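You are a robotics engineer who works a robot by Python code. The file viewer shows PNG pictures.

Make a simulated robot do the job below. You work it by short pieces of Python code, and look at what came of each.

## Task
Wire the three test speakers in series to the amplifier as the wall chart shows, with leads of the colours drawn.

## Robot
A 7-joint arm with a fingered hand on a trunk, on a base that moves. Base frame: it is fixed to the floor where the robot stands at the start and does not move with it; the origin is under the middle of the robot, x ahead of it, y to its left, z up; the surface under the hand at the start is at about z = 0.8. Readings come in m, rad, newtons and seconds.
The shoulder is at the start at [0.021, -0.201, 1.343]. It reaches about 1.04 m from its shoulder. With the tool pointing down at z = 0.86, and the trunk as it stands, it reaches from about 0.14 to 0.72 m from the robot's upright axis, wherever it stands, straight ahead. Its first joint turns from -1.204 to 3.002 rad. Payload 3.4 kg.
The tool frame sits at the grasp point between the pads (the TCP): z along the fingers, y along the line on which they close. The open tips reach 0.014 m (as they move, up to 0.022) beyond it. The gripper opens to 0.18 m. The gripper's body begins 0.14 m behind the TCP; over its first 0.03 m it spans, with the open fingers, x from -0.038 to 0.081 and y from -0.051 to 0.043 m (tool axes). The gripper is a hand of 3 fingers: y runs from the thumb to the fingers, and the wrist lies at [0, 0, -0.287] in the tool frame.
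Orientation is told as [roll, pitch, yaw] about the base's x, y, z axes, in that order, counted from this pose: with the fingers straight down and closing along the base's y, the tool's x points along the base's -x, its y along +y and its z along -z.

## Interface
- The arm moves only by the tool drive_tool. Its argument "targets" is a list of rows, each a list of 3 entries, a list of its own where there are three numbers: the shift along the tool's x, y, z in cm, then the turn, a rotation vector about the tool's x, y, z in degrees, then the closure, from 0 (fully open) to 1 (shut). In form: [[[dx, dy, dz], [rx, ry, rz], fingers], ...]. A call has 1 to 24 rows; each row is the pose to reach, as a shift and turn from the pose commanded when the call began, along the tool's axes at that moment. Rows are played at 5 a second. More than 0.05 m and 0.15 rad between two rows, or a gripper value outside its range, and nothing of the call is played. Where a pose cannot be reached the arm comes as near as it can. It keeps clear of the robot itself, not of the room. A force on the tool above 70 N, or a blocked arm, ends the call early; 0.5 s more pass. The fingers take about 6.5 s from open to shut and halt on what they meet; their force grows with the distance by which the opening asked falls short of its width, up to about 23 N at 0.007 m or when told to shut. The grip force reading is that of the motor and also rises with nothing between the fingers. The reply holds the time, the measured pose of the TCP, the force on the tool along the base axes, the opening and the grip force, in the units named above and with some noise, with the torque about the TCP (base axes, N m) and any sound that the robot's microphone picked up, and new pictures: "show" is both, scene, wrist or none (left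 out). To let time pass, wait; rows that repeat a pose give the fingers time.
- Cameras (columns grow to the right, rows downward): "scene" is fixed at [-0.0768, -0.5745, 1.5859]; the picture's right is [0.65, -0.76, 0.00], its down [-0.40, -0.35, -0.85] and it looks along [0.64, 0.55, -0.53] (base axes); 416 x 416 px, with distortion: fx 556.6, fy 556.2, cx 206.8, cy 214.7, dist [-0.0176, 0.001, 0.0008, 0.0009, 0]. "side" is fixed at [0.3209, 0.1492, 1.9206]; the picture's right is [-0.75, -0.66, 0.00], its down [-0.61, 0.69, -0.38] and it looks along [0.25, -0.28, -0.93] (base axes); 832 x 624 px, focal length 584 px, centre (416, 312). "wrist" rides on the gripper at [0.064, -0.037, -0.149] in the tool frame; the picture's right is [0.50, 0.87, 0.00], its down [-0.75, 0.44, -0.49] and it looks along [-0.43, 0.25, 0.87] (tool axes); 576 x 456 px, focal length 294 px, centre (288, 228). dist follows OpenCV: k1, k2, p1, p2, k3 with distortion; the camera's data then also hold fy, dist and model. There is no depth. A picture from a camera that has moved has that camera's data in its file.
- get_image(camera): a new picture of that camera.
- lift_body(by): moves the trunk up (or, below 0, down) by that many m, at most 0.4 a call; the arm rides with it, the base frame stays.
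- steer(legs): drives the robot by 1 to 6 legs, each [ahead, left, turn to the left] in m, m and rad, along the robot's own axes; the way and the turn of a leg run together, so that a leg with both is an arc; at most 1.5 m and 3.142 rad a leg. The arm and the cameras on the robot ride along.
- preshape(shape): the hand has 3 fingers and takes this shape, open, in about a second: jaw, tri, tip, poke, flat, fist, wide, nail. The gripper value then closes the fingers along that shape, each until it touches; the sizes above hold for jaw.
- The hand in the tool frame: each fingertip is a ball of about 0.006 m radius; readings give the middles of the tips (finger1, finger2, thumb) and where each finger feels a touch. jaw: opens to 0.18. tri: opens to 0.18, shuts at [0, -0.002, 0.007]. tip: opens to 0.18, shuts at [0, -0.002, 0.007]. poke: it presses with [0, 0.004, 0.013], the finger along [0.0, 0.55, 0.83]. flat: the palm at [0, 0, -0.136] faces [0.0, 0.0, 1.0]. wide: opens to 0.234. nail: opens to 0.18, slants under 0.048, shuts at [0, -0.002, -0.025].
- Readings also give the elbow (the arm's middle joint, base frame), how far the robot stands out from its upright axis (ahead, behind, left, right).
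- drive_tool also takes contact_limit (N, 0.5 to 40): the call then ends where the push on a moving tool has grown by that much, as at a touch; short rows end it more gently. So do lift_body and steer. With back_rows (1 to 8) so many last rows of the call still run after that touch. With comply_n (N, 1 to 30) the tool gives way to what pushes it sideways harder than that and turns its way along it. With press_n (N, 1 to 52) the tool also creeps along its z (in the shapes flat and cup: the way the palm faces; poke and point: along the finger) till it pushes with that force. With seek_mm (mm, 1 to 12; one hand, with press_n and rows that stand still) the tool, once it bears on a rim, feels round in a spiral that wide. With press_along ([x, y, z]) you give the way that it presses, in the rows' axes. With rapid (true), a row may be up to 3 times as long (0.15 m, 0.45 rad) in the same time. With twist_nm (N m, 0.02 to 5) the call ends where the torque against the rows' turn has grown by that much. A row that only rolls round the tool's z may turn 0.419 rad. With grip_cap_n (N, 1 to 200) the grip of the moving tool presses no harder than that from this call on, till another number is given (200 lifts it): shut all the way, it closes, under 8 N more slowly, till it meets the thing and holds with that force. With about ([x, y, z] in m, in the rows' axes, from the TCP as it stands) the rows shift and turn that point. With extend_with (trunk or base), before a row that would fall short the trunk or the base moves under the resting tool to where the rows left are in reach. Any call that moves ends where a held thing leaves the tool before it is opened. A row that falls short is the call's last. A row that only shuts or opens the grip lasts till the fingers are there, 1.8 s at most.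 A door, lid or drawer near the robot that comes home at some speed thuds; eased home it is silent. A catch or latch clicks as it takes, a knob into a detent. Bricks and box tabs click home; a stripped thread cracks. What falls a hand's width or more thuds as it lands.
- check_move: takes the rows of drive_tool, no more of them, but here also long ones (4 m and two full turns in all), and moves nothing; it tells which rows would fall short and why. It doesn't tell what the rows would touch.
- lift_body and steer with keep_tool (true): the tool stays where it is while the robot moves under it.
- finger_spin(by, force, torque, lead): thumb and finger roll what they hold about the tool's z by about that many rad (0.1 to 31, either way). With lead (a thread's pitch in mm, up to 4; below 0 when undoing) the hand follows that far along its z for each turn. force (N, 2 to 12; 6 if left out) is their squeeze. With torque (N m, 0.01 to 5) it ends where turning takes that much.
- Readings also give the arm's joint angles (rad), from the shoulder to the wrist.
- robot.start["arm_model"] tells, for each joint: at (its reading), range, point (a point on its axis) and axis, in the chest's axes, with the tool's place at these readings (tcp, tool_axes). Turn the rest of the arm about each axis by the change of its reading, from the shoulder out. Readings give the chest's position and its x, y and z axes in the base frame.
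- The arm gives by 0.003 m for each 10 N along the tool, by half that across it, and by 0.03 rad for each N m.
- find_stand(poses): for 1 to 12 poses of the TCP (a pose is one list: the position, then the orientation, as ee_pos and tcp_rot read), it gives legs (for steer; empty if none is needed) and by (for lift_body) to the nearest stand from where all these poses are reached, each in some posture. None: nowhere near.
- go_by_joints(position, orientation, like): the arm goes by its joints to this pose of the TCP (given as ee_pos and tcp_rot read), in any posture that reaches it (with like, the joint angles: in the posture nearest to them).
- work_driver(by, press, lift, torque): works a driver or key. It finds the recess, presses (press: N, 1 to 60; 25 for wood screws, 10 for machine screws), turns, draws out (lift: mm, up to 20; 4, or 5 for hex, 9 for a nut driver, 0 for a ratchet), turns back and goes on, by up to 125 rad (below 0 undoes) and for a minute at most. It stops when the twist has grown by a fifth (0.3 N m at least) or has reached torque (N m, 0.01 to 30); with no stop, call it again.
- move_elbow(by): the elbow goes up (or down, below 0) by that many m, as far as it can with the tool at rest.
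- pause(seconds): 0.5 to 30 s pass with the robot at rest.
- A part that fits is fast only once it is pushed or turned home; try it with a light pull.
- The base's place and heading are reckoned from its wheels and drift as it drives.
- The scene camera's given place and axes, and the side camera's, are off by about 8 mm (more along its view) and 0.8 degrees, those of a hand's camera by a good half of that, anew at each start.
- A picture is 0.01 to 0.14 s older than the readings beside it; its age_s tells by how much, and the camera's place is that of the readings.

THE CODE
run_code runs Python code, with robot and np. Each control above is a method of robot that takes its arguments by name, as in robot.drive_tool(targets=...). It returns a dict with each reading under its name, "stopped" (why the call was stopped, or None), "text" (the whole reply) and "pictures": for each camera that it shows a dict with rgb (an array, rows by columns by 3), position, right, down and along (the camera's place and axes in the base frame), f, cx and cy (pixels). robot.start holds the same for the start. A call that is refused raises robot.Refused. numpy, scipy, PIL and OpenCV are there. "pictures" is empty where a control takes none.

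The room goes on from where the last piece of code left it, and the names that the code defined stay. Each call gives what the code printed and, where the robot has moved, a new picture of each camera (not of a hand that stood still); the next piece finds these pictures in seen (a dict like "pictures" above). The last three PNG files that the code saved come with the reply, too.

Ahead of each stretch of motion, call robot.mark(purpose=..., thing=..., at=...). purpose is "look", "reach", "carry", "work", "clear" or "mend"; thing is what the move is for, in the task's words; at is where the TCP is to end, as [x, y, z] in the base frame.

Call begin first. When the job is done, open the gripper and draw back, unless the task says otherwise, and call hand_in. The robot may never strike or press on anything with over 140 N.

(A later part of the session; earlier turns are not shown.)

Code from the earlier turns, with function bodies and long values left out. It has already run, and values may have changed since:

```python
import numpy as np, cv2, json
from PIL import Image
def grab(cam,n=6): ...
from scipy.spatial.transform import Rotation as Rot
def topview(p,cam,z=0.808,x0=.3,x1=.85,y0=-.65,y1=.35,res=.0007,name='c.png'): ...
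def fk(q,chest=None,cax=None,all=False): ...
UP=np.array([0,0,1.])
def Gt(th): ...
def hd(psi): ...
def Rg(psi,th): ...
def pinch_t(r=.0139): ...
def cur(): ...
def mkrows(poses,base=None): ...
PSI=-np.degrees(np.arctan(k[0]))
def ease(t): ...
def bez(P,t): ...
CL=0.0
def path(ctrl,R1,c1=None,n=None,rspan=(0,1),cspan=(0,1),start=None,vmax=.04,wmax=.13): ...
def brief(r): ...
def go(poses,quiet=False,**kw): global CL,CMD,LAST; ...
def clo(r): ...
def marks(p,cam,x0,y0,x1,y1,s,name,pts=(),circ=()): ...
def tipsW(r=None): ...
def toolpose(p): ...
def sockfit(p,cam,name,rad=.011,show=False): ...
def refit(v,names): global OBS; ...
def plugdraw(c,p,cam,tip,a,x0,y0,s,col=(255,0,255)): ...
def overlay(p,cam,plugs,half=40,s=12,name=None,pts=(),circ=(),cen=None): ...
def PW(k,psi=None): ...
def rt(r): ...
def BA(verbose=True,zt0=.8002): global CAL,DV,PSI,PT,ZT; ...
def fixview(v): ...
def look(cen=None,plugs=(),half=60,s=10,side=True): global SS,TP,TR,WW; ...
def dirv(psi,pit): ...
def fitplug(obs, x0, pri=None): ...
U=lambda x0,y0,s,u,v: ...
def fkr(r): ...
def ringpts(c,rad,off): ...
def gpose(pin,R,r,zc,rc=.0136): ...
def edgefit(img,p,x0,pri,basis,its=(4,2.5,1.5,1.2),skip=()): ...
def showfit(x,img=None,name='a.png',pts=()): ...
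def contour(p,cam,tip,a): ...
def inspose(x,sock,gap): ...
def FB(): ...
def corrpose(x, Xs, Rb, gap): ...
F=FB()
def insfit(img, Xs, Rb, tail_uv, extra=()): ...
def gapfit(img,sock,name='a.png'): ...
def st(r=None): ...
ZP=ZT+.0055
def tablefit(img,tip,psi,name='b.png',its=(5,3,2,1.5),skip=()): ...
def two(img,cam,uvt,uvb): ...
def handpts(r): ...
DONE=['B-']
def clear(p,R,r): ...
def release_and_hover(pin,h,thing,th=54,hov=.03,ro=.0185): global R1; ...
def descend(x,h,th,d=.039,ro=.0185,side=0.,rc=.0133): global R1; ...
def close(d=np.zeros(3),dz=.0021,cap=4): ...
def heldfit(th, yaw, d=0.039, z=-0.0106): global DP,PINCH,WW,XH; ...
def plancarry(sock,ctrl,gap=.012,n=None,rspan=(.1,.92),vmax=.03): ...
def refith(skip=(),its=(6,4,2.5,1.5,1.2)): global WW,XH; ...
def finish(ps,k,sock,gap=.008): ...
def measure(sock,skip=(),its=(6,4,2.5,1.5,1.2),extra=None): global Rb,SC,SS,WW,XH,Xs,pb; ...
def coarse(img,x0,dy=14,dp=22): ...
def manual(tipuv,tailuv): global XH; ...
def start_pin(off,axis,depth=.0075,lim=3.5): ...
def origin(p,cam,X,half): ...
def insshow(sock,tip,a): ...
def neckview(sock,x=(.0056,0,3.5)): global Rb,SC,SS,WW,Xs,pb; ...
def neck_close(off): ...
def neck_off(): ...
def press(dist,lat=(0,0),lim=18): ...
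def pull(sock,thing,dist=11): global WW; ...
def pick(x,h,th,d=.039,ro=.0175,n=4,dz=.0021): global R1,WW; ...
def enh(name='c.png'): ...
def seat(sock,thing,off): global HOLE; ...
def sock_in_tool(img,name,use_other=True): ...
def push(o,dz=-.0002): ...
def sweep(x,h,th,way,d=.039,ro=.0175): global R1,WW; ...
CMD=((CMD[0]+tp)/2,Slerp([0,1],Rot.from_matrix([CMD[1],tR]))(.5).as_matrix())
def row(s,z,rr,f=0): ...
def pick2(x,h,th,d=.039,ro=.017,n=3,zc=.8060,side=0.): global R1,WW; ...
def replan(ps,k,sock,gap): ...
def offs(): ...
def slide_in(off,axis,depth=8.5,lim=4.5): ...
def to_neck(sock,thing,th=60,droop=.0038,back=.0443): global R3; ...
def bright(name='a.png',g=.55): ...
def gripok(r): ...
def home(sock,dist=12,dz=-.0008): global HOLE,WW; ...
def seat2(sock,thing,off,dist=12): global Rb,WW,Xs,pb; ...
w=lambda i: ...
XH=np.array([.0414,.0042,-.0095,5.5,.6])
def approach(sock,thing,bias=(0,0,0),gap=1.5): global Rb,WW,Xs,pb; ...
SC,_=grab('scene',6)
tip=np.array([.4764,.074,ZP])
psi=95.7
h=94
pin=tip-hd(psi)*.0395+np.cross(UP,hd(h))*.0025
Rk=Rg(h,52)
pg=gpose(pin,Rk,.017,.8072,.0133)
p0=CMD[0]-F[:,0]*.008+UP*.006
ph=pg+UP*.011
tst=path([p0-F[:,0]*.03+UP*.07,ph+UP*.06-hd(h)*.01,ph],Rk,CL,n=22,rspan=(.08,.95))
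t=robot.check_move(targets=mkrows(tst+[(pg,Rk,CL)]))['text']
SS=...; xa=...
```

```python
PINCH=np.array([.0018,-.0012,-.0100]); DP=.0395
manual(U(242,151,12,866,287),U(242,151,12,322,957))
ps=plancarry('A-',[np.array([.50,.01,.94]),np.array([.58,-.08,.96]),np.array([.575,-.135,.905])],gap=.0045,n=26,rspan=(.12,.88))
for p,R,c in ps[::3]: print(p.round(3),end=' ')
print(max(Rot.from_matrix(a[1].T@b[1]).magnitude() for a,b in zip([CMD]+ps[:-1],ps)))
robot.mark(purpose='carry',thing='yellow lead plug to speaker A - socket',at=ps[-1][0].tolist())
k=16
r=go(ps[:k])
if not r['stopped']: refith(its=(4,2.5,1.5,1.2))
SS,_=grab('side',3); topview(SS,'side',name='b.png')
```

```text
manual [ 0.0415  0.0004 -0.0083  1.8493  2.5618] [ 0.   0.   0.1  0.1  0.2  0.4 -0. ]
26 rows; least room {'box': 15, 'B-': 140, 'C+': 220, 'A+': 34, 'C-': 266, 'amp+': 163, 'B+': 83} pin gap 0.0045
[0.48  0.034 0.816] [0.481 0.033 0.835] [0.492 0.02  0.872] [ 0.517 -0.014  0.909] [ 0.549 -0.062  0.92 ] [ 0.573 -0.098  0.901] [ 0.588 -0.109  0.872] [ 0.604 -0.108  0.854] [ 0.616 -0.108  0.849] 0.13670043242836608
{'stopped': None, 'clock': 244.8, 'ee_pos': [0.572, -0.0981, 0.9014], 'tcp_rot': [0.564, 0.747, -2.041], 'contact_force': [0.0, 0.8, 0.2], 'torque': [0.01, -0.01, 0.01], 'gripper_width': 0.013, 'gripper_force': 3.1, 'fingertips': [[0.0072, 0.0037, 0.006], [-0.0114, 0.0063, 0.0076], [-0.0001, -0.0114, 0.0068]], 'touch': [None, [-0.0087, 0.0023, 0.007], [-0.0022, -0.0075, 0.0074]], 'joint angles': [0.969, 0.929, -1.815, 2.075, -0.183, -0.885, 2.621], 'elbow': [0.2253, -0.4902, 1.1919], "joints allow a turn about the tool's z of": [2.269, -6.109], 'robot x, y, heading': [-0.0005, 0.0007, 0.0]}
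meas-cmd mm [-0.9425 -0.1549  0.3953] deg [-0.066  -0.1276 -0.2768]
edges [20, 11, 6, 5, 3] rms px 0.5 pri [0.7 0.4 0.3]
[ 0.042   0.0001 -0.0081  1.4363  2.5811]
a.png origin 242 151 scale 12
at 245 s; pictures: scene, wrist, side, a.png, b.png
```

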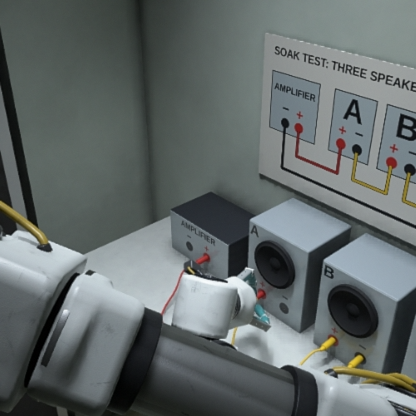

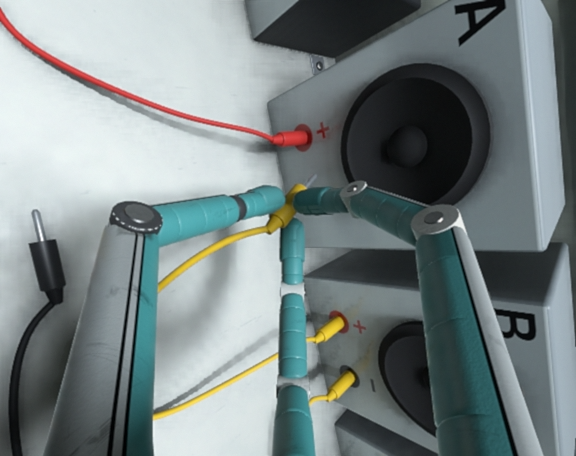

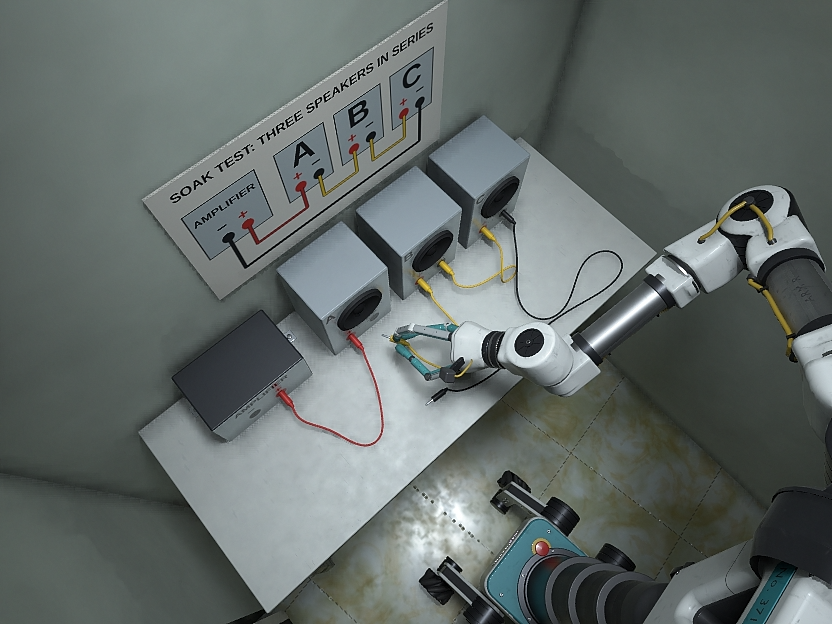

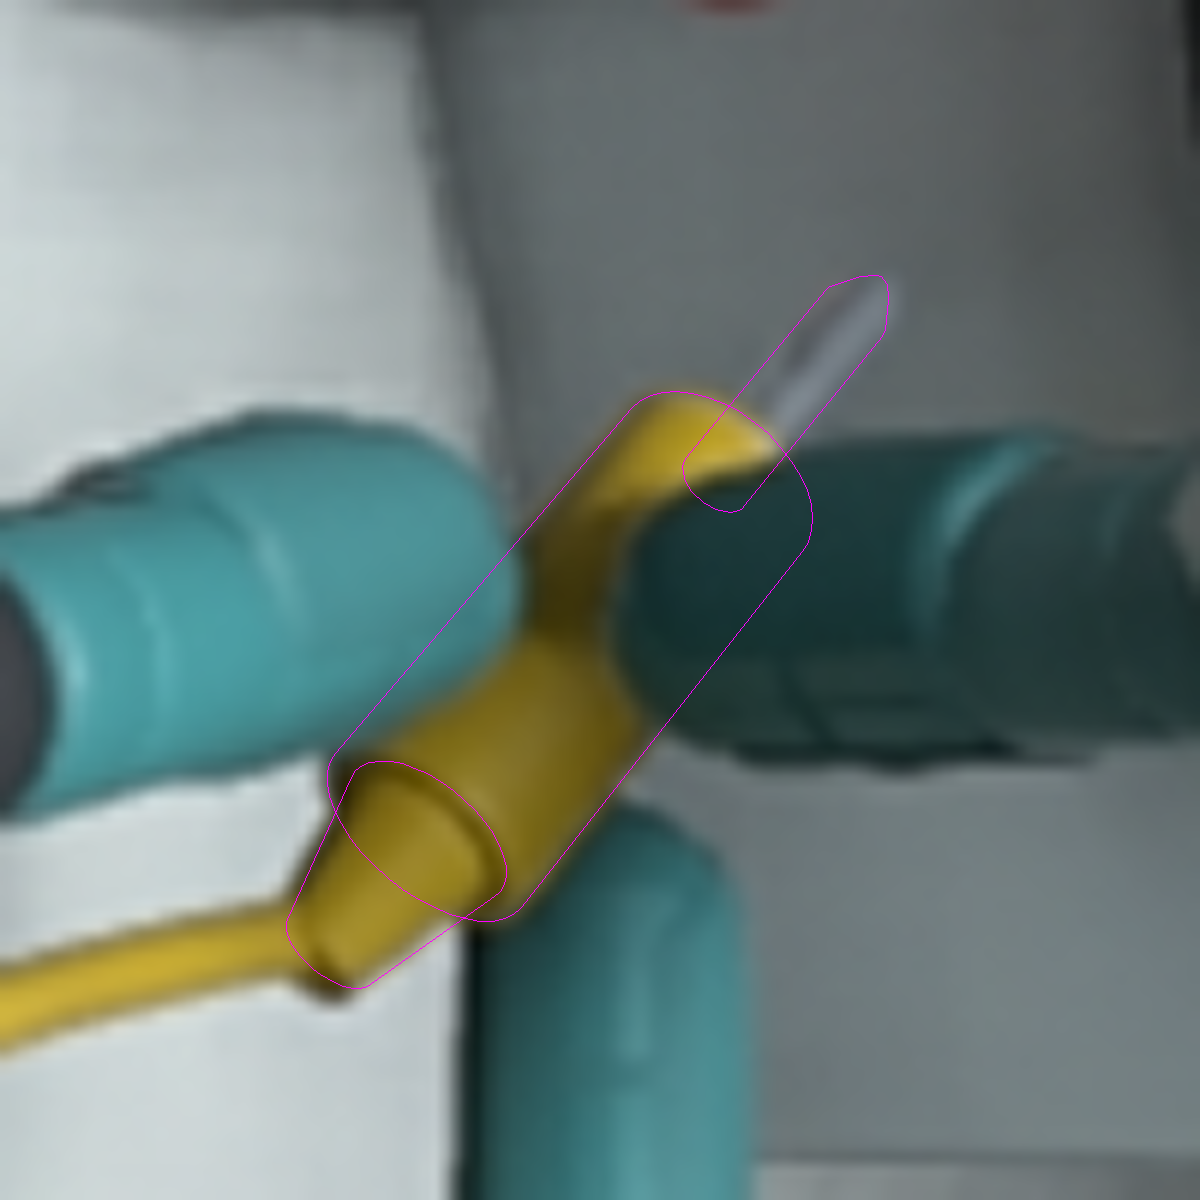

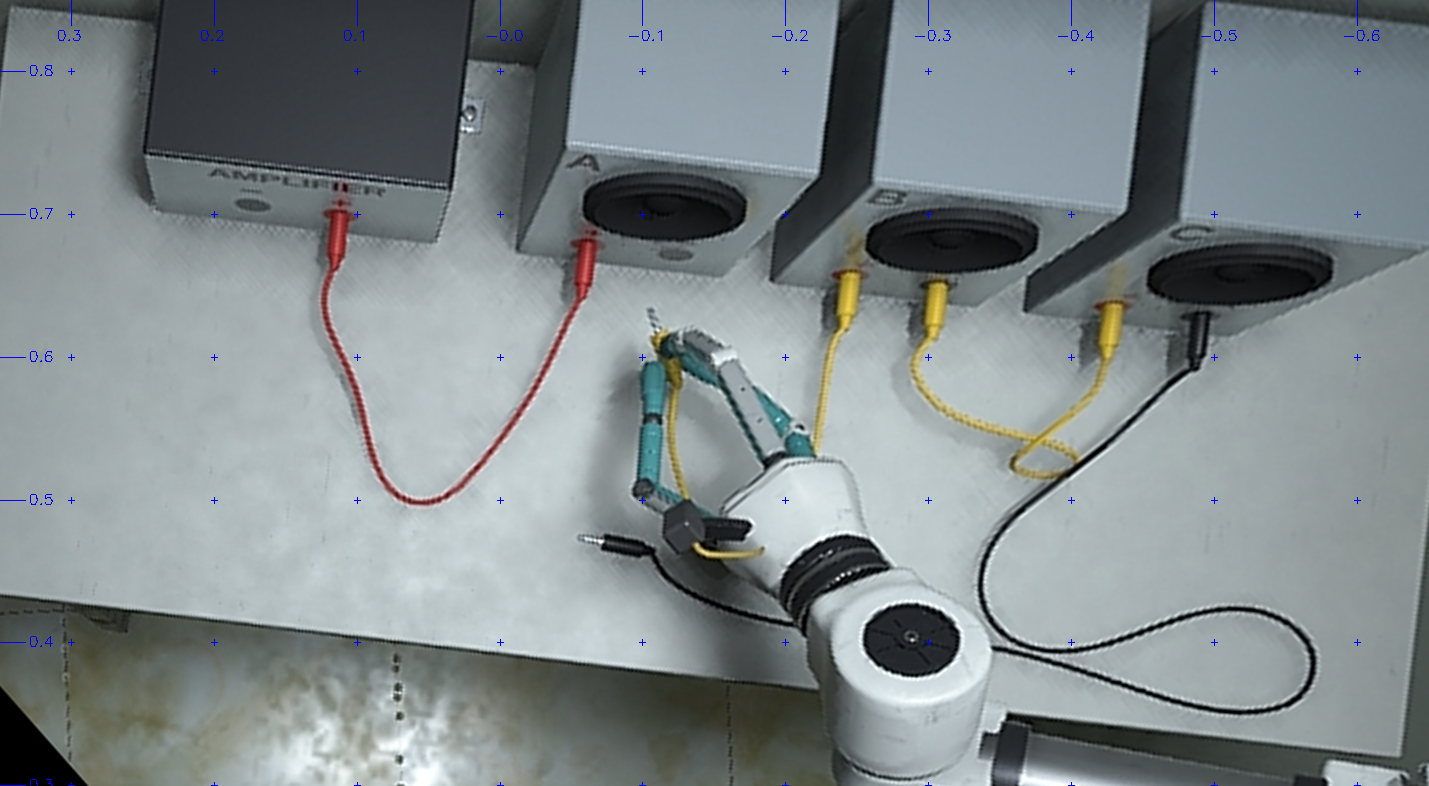

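```python
manual(U(242,151,12,887,281),U(242,151,12,320,952))
ps=replan(ps,k,'A-',.0045)
r=go(ps); measure('A-',its=(1.5,1.2)); enh()
```

```text
manual [ 0.0417  0.0004 -0.0069  1.7512  4.4574] [ 0.   0.  -0.   0.2  0.5  0.4  0.1]
{'stopped': None, 'clock': 247.5, 'ee_pos': [0.6173, -0.1082, 0.8496], 'tcp_rot': [0.527, 0.717, -2.566], 'contact_force': [0.0, 0.4, -0.7], 'torque': [-0.03, -0.02, 0.02], 'gripper_width': 0.0131, 'gripper_force': 2.7, 'fingertips': [[0.0072, 0.0037, 0.006], [-0.0114, 0.0063, 0.0076], [-0.0004, -0.0118, 0.0065]], 'touch': [None, [-0.0088, 0.0032, 0.007], [-0.0021, -0.0086, 0.0069]], 'joint angles': [0.668, 0.597, -1.454, 1.822, -0.145, -1.326, 2.667], 'elbow': [0.2309, -0.3915, 1.081], "joints allow a turn about the tool's z of": [1.396, -6.283], 'robot x, y, heading': [-0.0005, 0.0007, 0.0]}
meas-cmd mm [0.1008 0.3647 0.6609] deg [ 0.0432  0.1937 -0.1258]
edges [15, 11, 6, 5, 3] rms px 0.41 pri [-0.   0.7  0. ]
[ 0.0412  0.0008 -0.0079  2.0459  3.0661]
A- [('A-', 85), ('A+', 74)] shift mm [ 1.3 -1.4 -0.8] res [ 0.   0.1 -0.4 -0.1 -0.1 -0.7  0.5  0.5  0.7] tcp rel [-44.3  -0.4   9.3]
hole - tip (in, left, up) mm [3.8509 0.9079 1.902 ] axis [ 0.9996  0.0027 -0.0268]
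a.png origin 242 151 scale 12
at 247 s; pictures: scene, wrist, side, a.png, b.png, c.png
```

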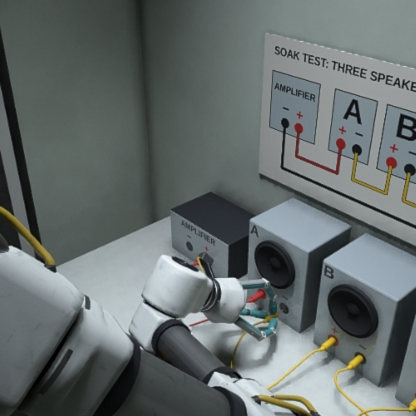

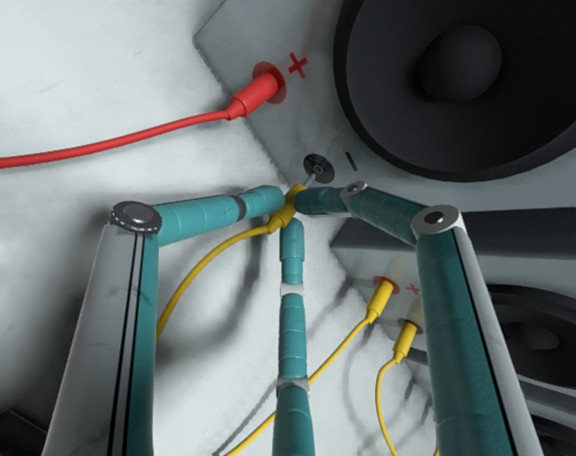

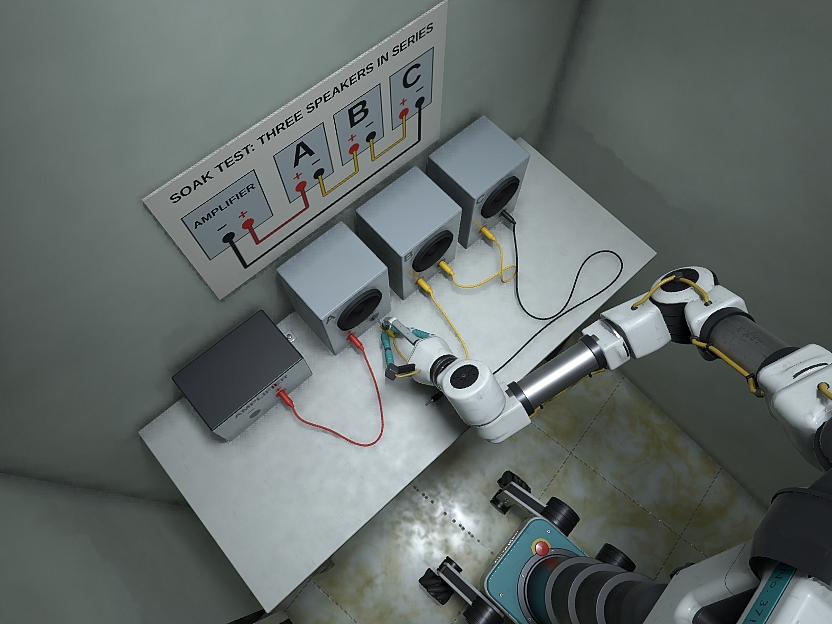

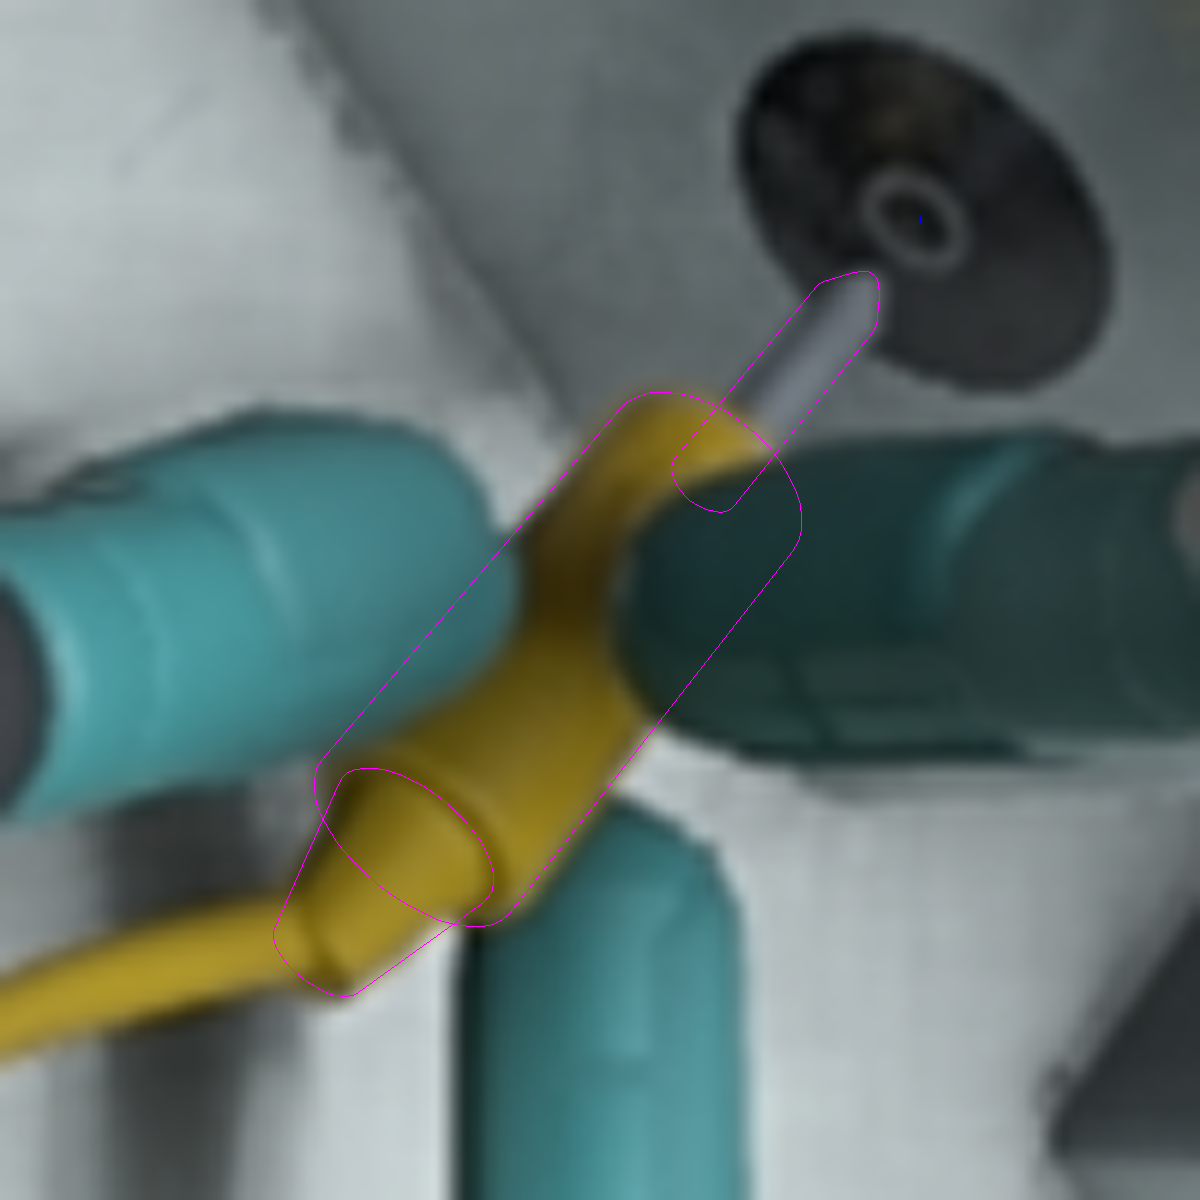

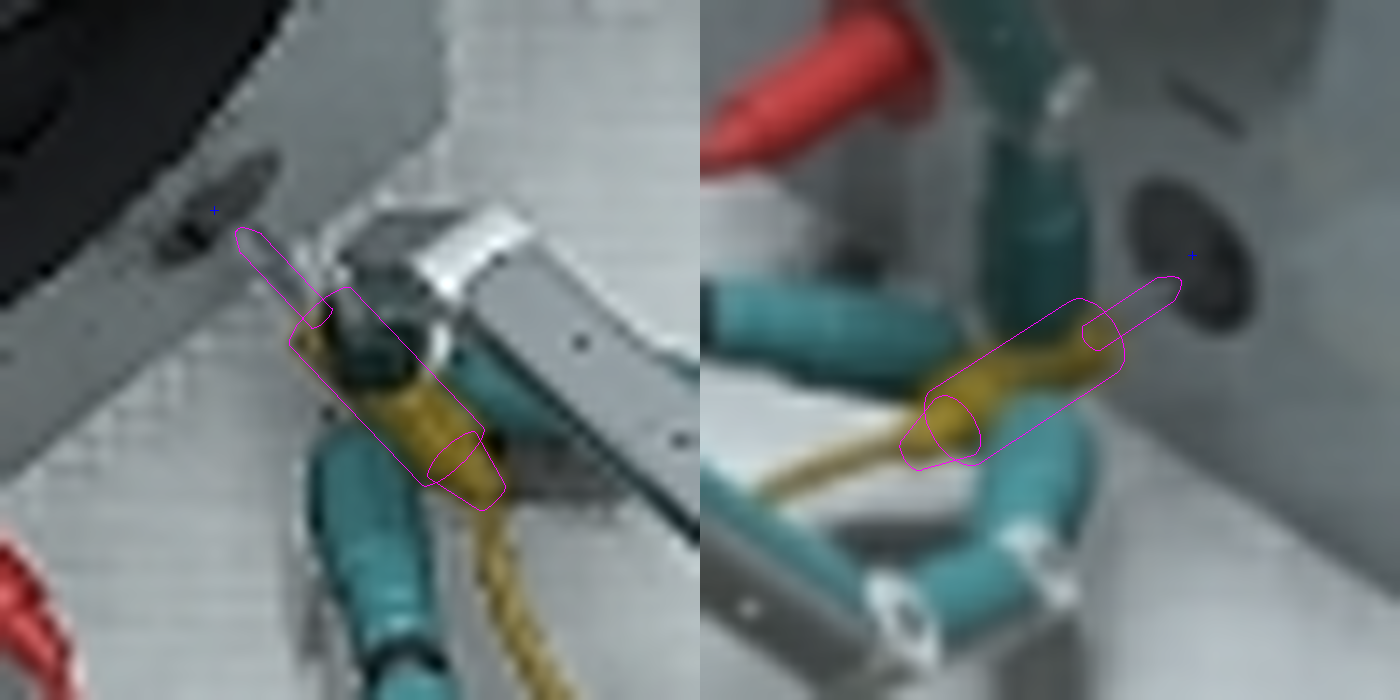

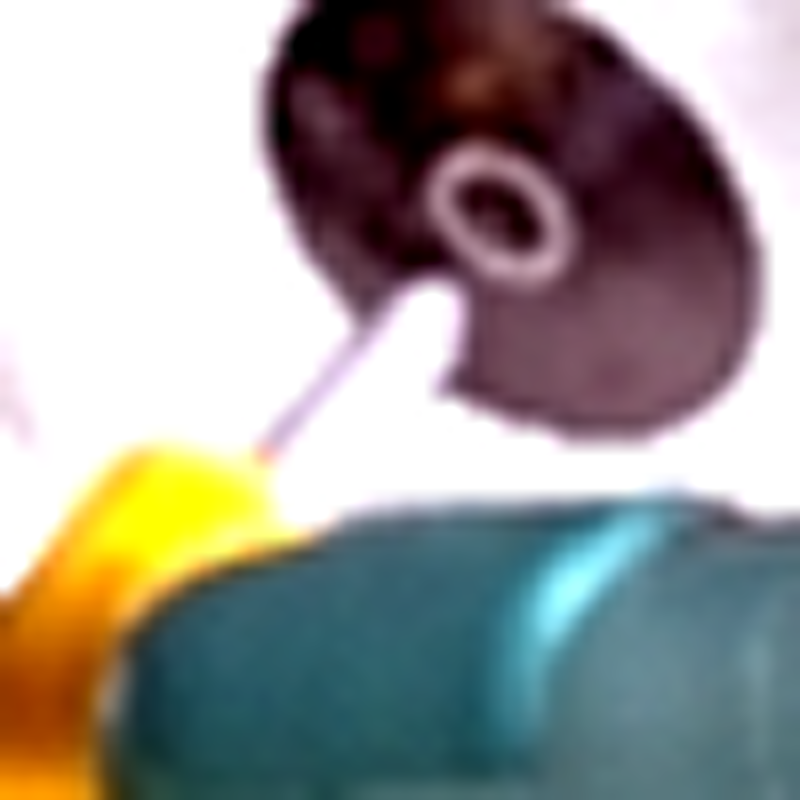

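```python
r=approach('A-','yellow lead plug into speaker A - socket',bias=(.2,-.25,-.45))
```

```text
force (in,left,up) [ 0.1  0.  -0.2] stopped None {}
A- [('A-', 75), ('A+', 74)] shift mm [ 1.4 -0.9 -0.3] res [ 0.1 -0.  -0.2 -0.1 -0.2 -0.9  0.5  0.5  0.3] tcp rel [-41.8   0.3  10.9]
at the mouth [ 1.5513 -0.0542 -0.1971] [ 0.0031 -0.0262]
force (in,left,up) [-2.2  0.6  0.1] stopped None {}
[[0.0072, 0.0037, 0.006], [-0.0107, 0.0059, 0.0071], [-0.0004, -0.0118, 0.0065]] [None, [-0.0092, 0.0033, 0.007], [-0.0031, -0.0072, 0.0067]]
edges [12, 6, 5, 4, 0] rms px 0.33 pri [-0.2  0.5 -0.2]
[ 0.041  -0.0009 -0.0087 -0.1231  2.0272]
A- [('A-', 51), ('A+', 74)] shift mm [-0.6 -0.6 -0. ] res [ 0.1  0.  -1.  -0.   0.3 -2.7  0.1 -0.7  2.4] tcp rel [-33.5   1.3  10.6]
hole - tip (in, left, up) mm [-6.6309  1.0098  1.3531] axis [ 0.9983 -0.0372 -0.0456]
a.png origin 242 151 scale 12
at 251 s; pictures: scene, wrist, side, a.png, b.png, c.png
```

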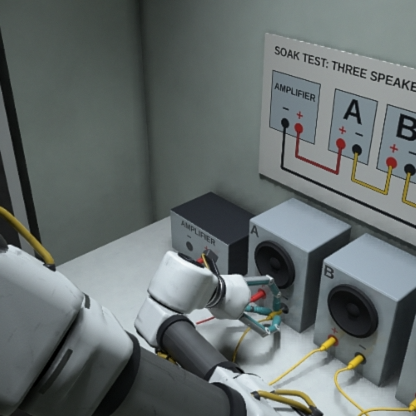

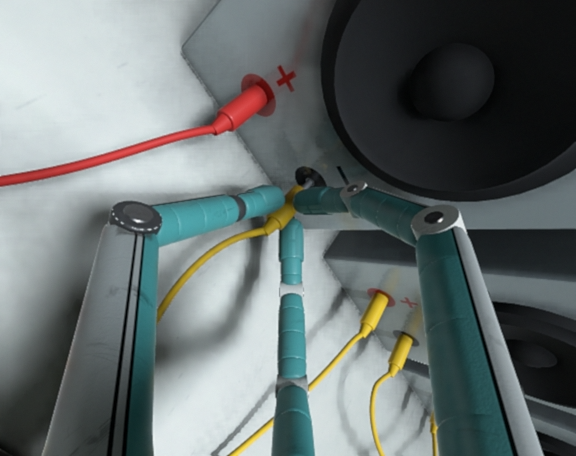

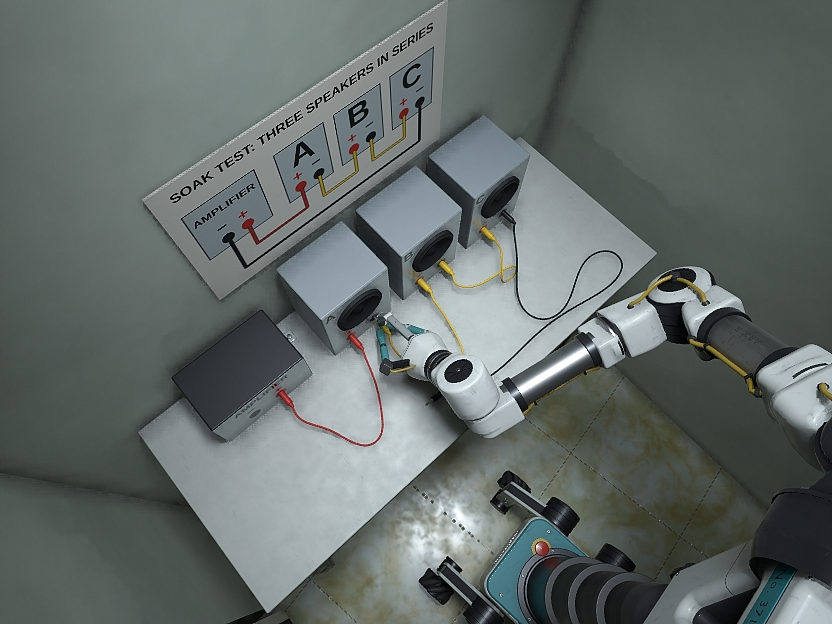

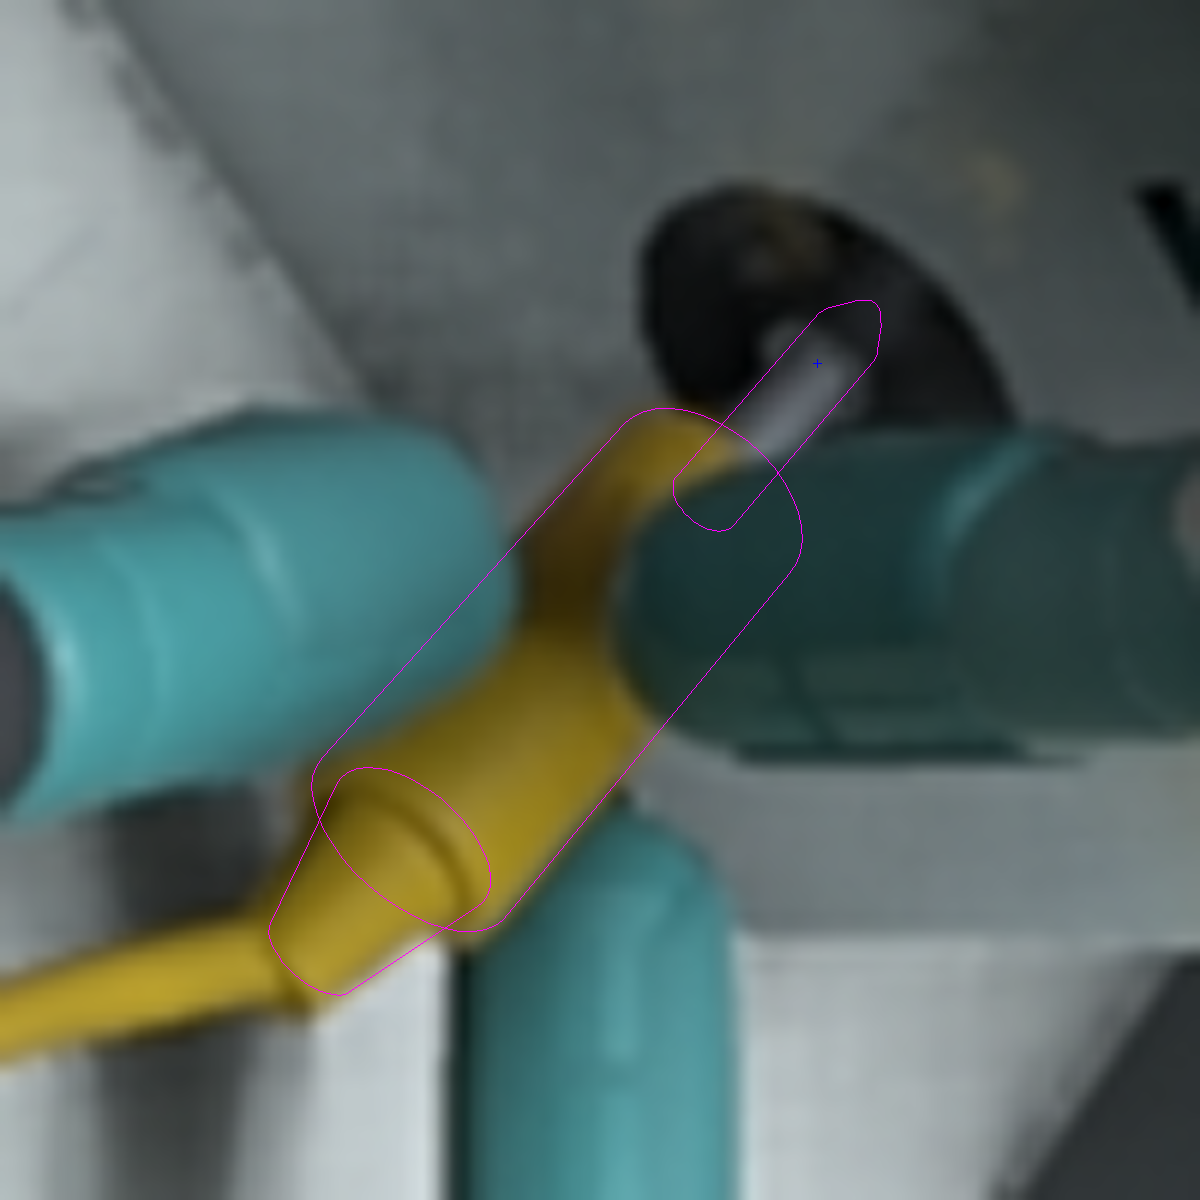

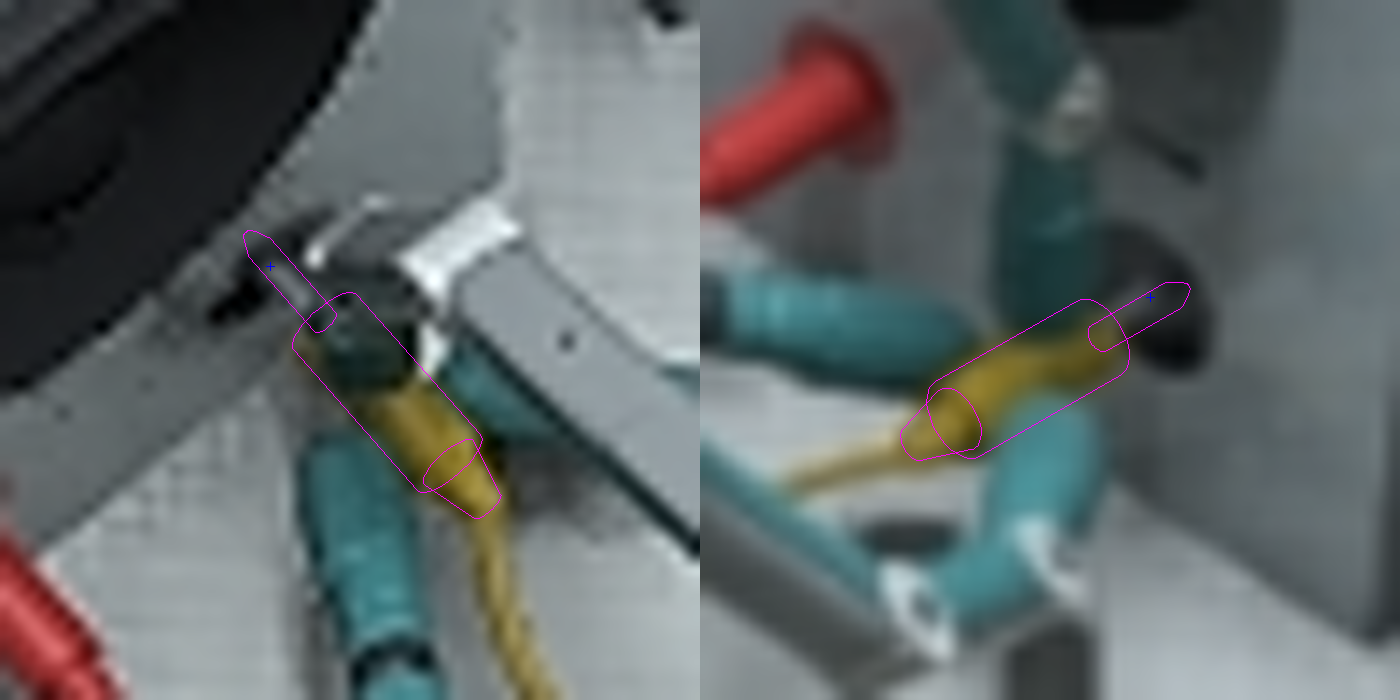

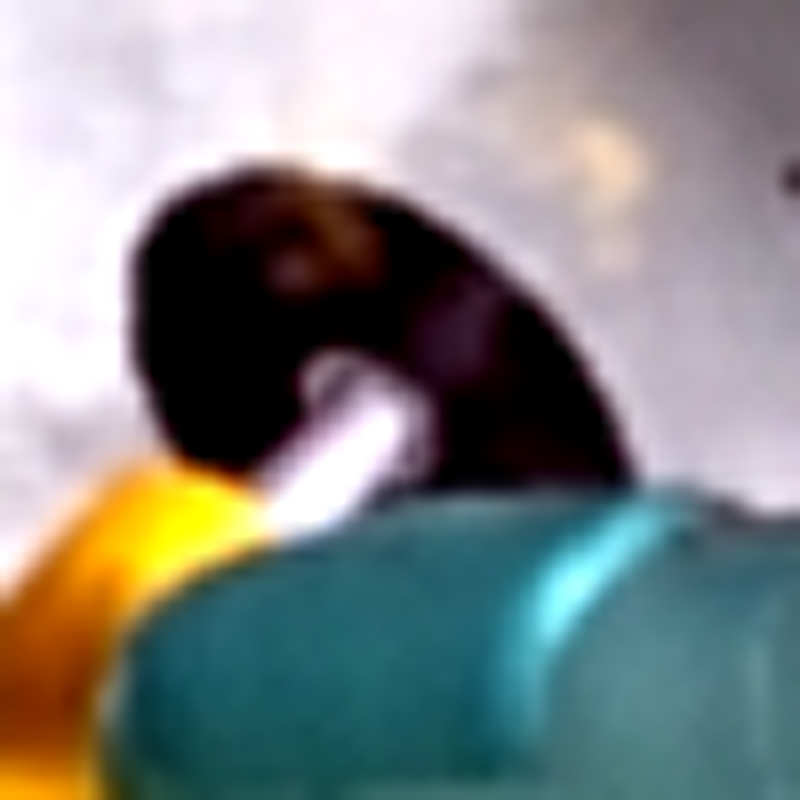

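```python
p0=CMD[0].copy(); R=CMD[1]
r=go([(p0+F@np.array(d)/1000,R,1) for d in [(.8,-.8,-.2),(1.9,-1.1,-.3)]],quiet=True,show='none'); st(); print(r['fingertips'],r.get('touch'))
WW,_=grab('wrist',4); Xs,pb,Rb=sock_in_tool(WW,'A-'); showfit(XH,pts=[Xs]); Image.open('a.png').save('c.png')
t=robot.check_move(targets=mkrows([(CMD[0]-F[:,0]*.017-UP*.007,Rg(PSI-2,65),1),(CMD[0]+F[:,0]*.006-UP*.003,Rg(PSI-2,65),1)]))['text']; print(t)
if t.startswith('every row'): r=to_neck('A-','yellow lead plug in speaker A -',th=65,droop=.0052,back=.0448)
```

```text
force (in,left,up) [-3.2 -0.2 -0.1] stopped None {}
[[0.0058, 0.0026, 0.0055], [-0.011, 0.0067, 0.007], [0.0003, -0.0108, 0.0061]] [[0.0026, 0.0015, 0.009], [-0.0096, 0.0027, 0.0069], [-0.0022, -0.0078, 0.007]]
A- [('A-', 54), ('A+', 73)] shift mm [ 0.1 -0.5 -0.7] res [ 0.1  0.  -0.7 -0.1  0.1 -1.7  0.2 -0.3  1.8] tcp rel [-31.    0.2   9.9]
a.png origin 242 151 scale 12
every row is in reach
fingertips at the last pose, as now bent (base frame): [[0.645, -0.112, 0.851], [0.64, -0.123, 0.839], [0.642, -0.102, 0.84]]
hole vs map [-1.0891  0.3811  0.6493]
force (in,left,up) [-0.9  0.2  0.1] stopped None {}
A- [('A-', 64), ('A+', 74)] shift mm [ 1.  -1.2 -0.2] res [-0.2  0.  -0.3  0.  -0.  -0.3  0.   0.2  1. ] tcp rel [-49.1  -0.3   3.3]
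tips on plug [[-41.9, -1.1, 15.6], [-53.3, -13.9, -4.5], [-52.3, 13.4, -4.2]]
a.png origin 242 151 scale 12
b origins (357, 300) (250, 289)
at 254 s; pictures: scene, wrist, side, c.png, a.png, b.png
```

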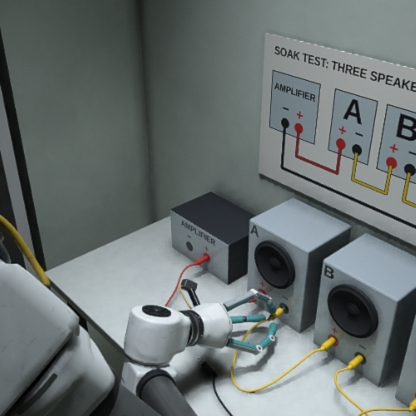

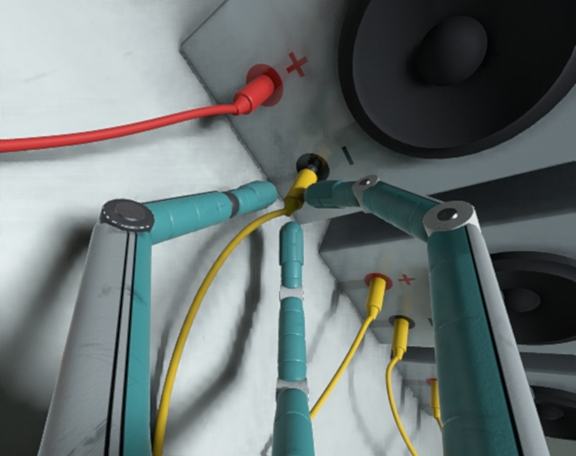

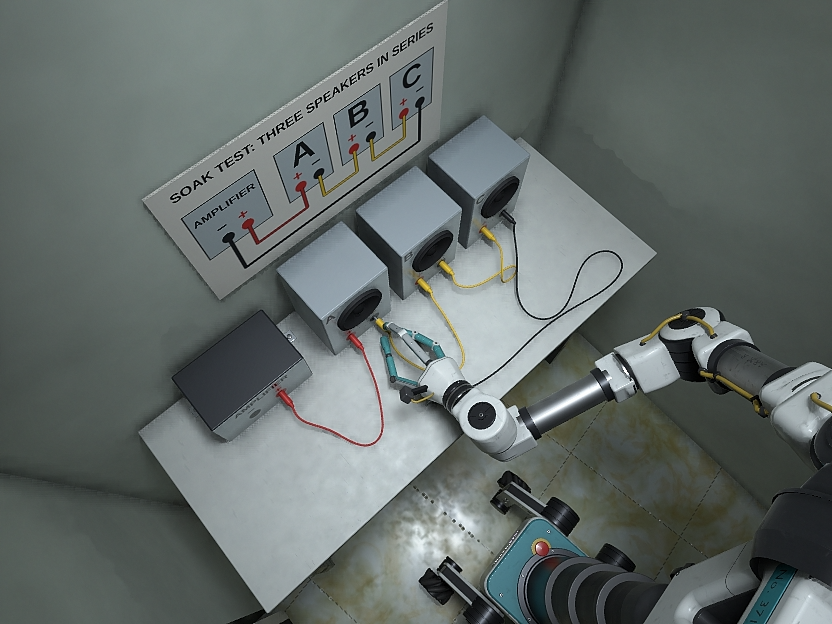

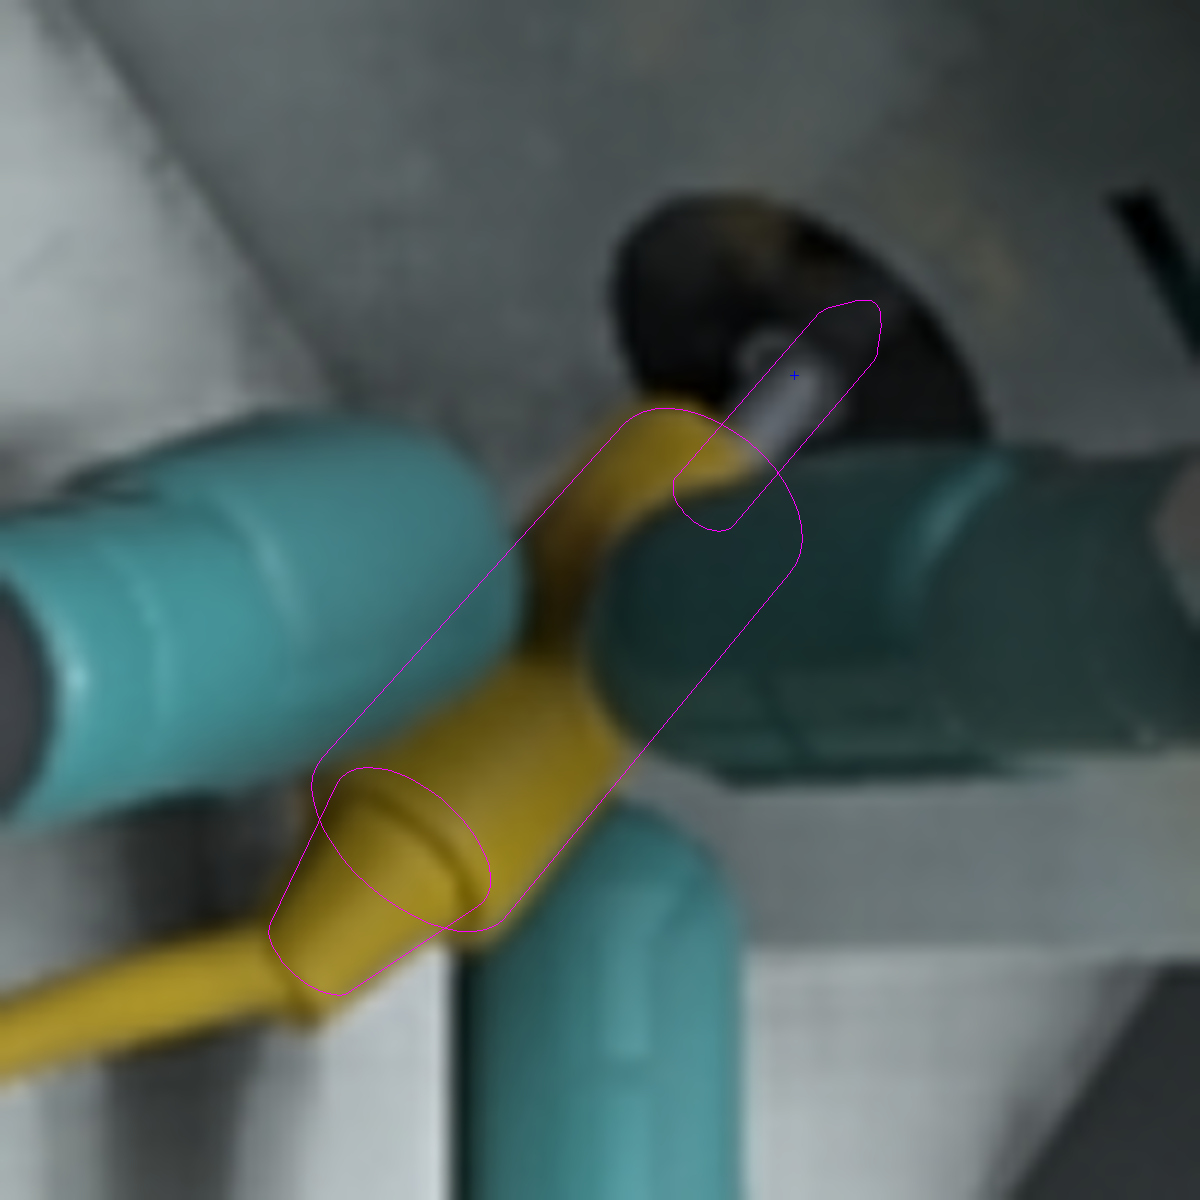

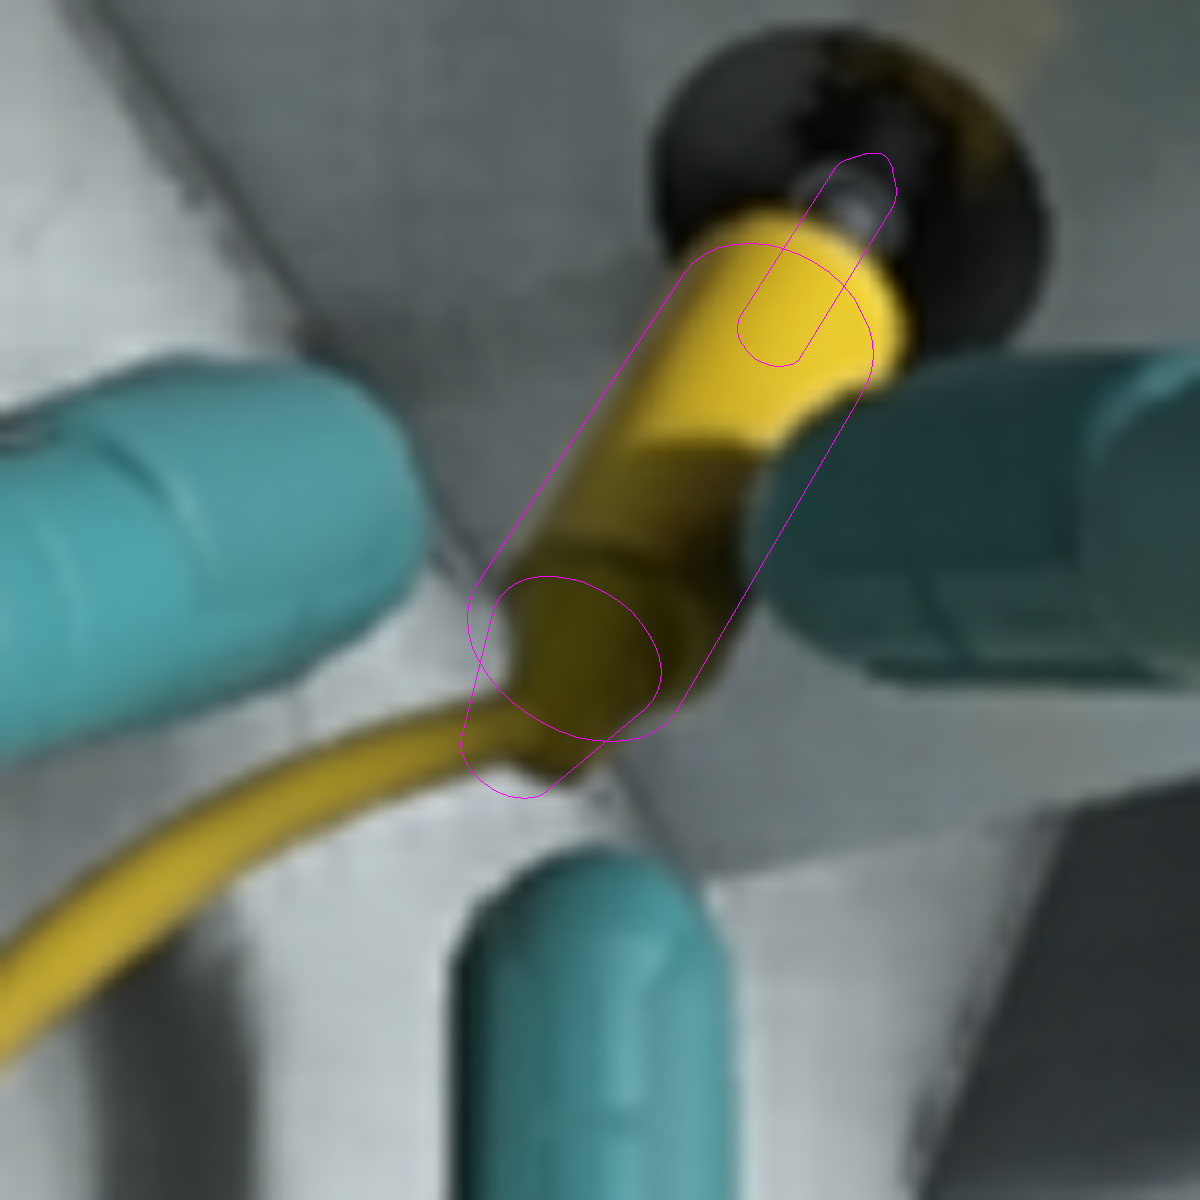

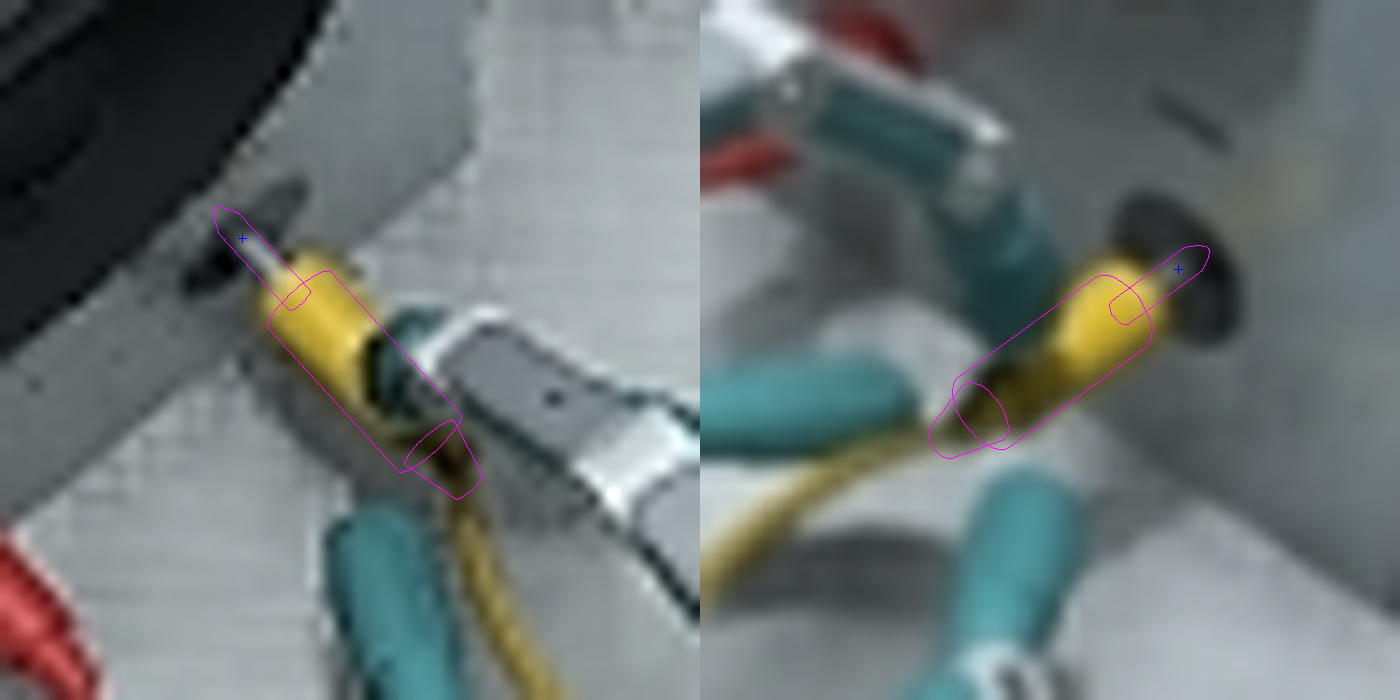

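```python
x,res,tip,a=insfit(WW,Xs,Rb,U(242,151,12,548,735),[('front',U(242,151,12,848,243),1),((SC,'scene'),U(250,289,14,252,428),.7),((SS,'side'),U(357,300,14,457,478),.7)])
off=F.T@Rb@(tip-a*.0498-pinch_t(.011))*1000
print(x,res,tip,a,off)
```

```text
[0.0077 0.4626 1.3642] [ 0.0172 -0.2491 -1.5356  0.0446  0.0859  0.1586  0.5078 -0.6421  0.0308  0.0909] [0.0196 0.0085 0.0527] [0.4062 0.1839 0.8951] [2.9866 0.1623 3.6443]
at 254 s; pictures: none, as the robot has not moved
```

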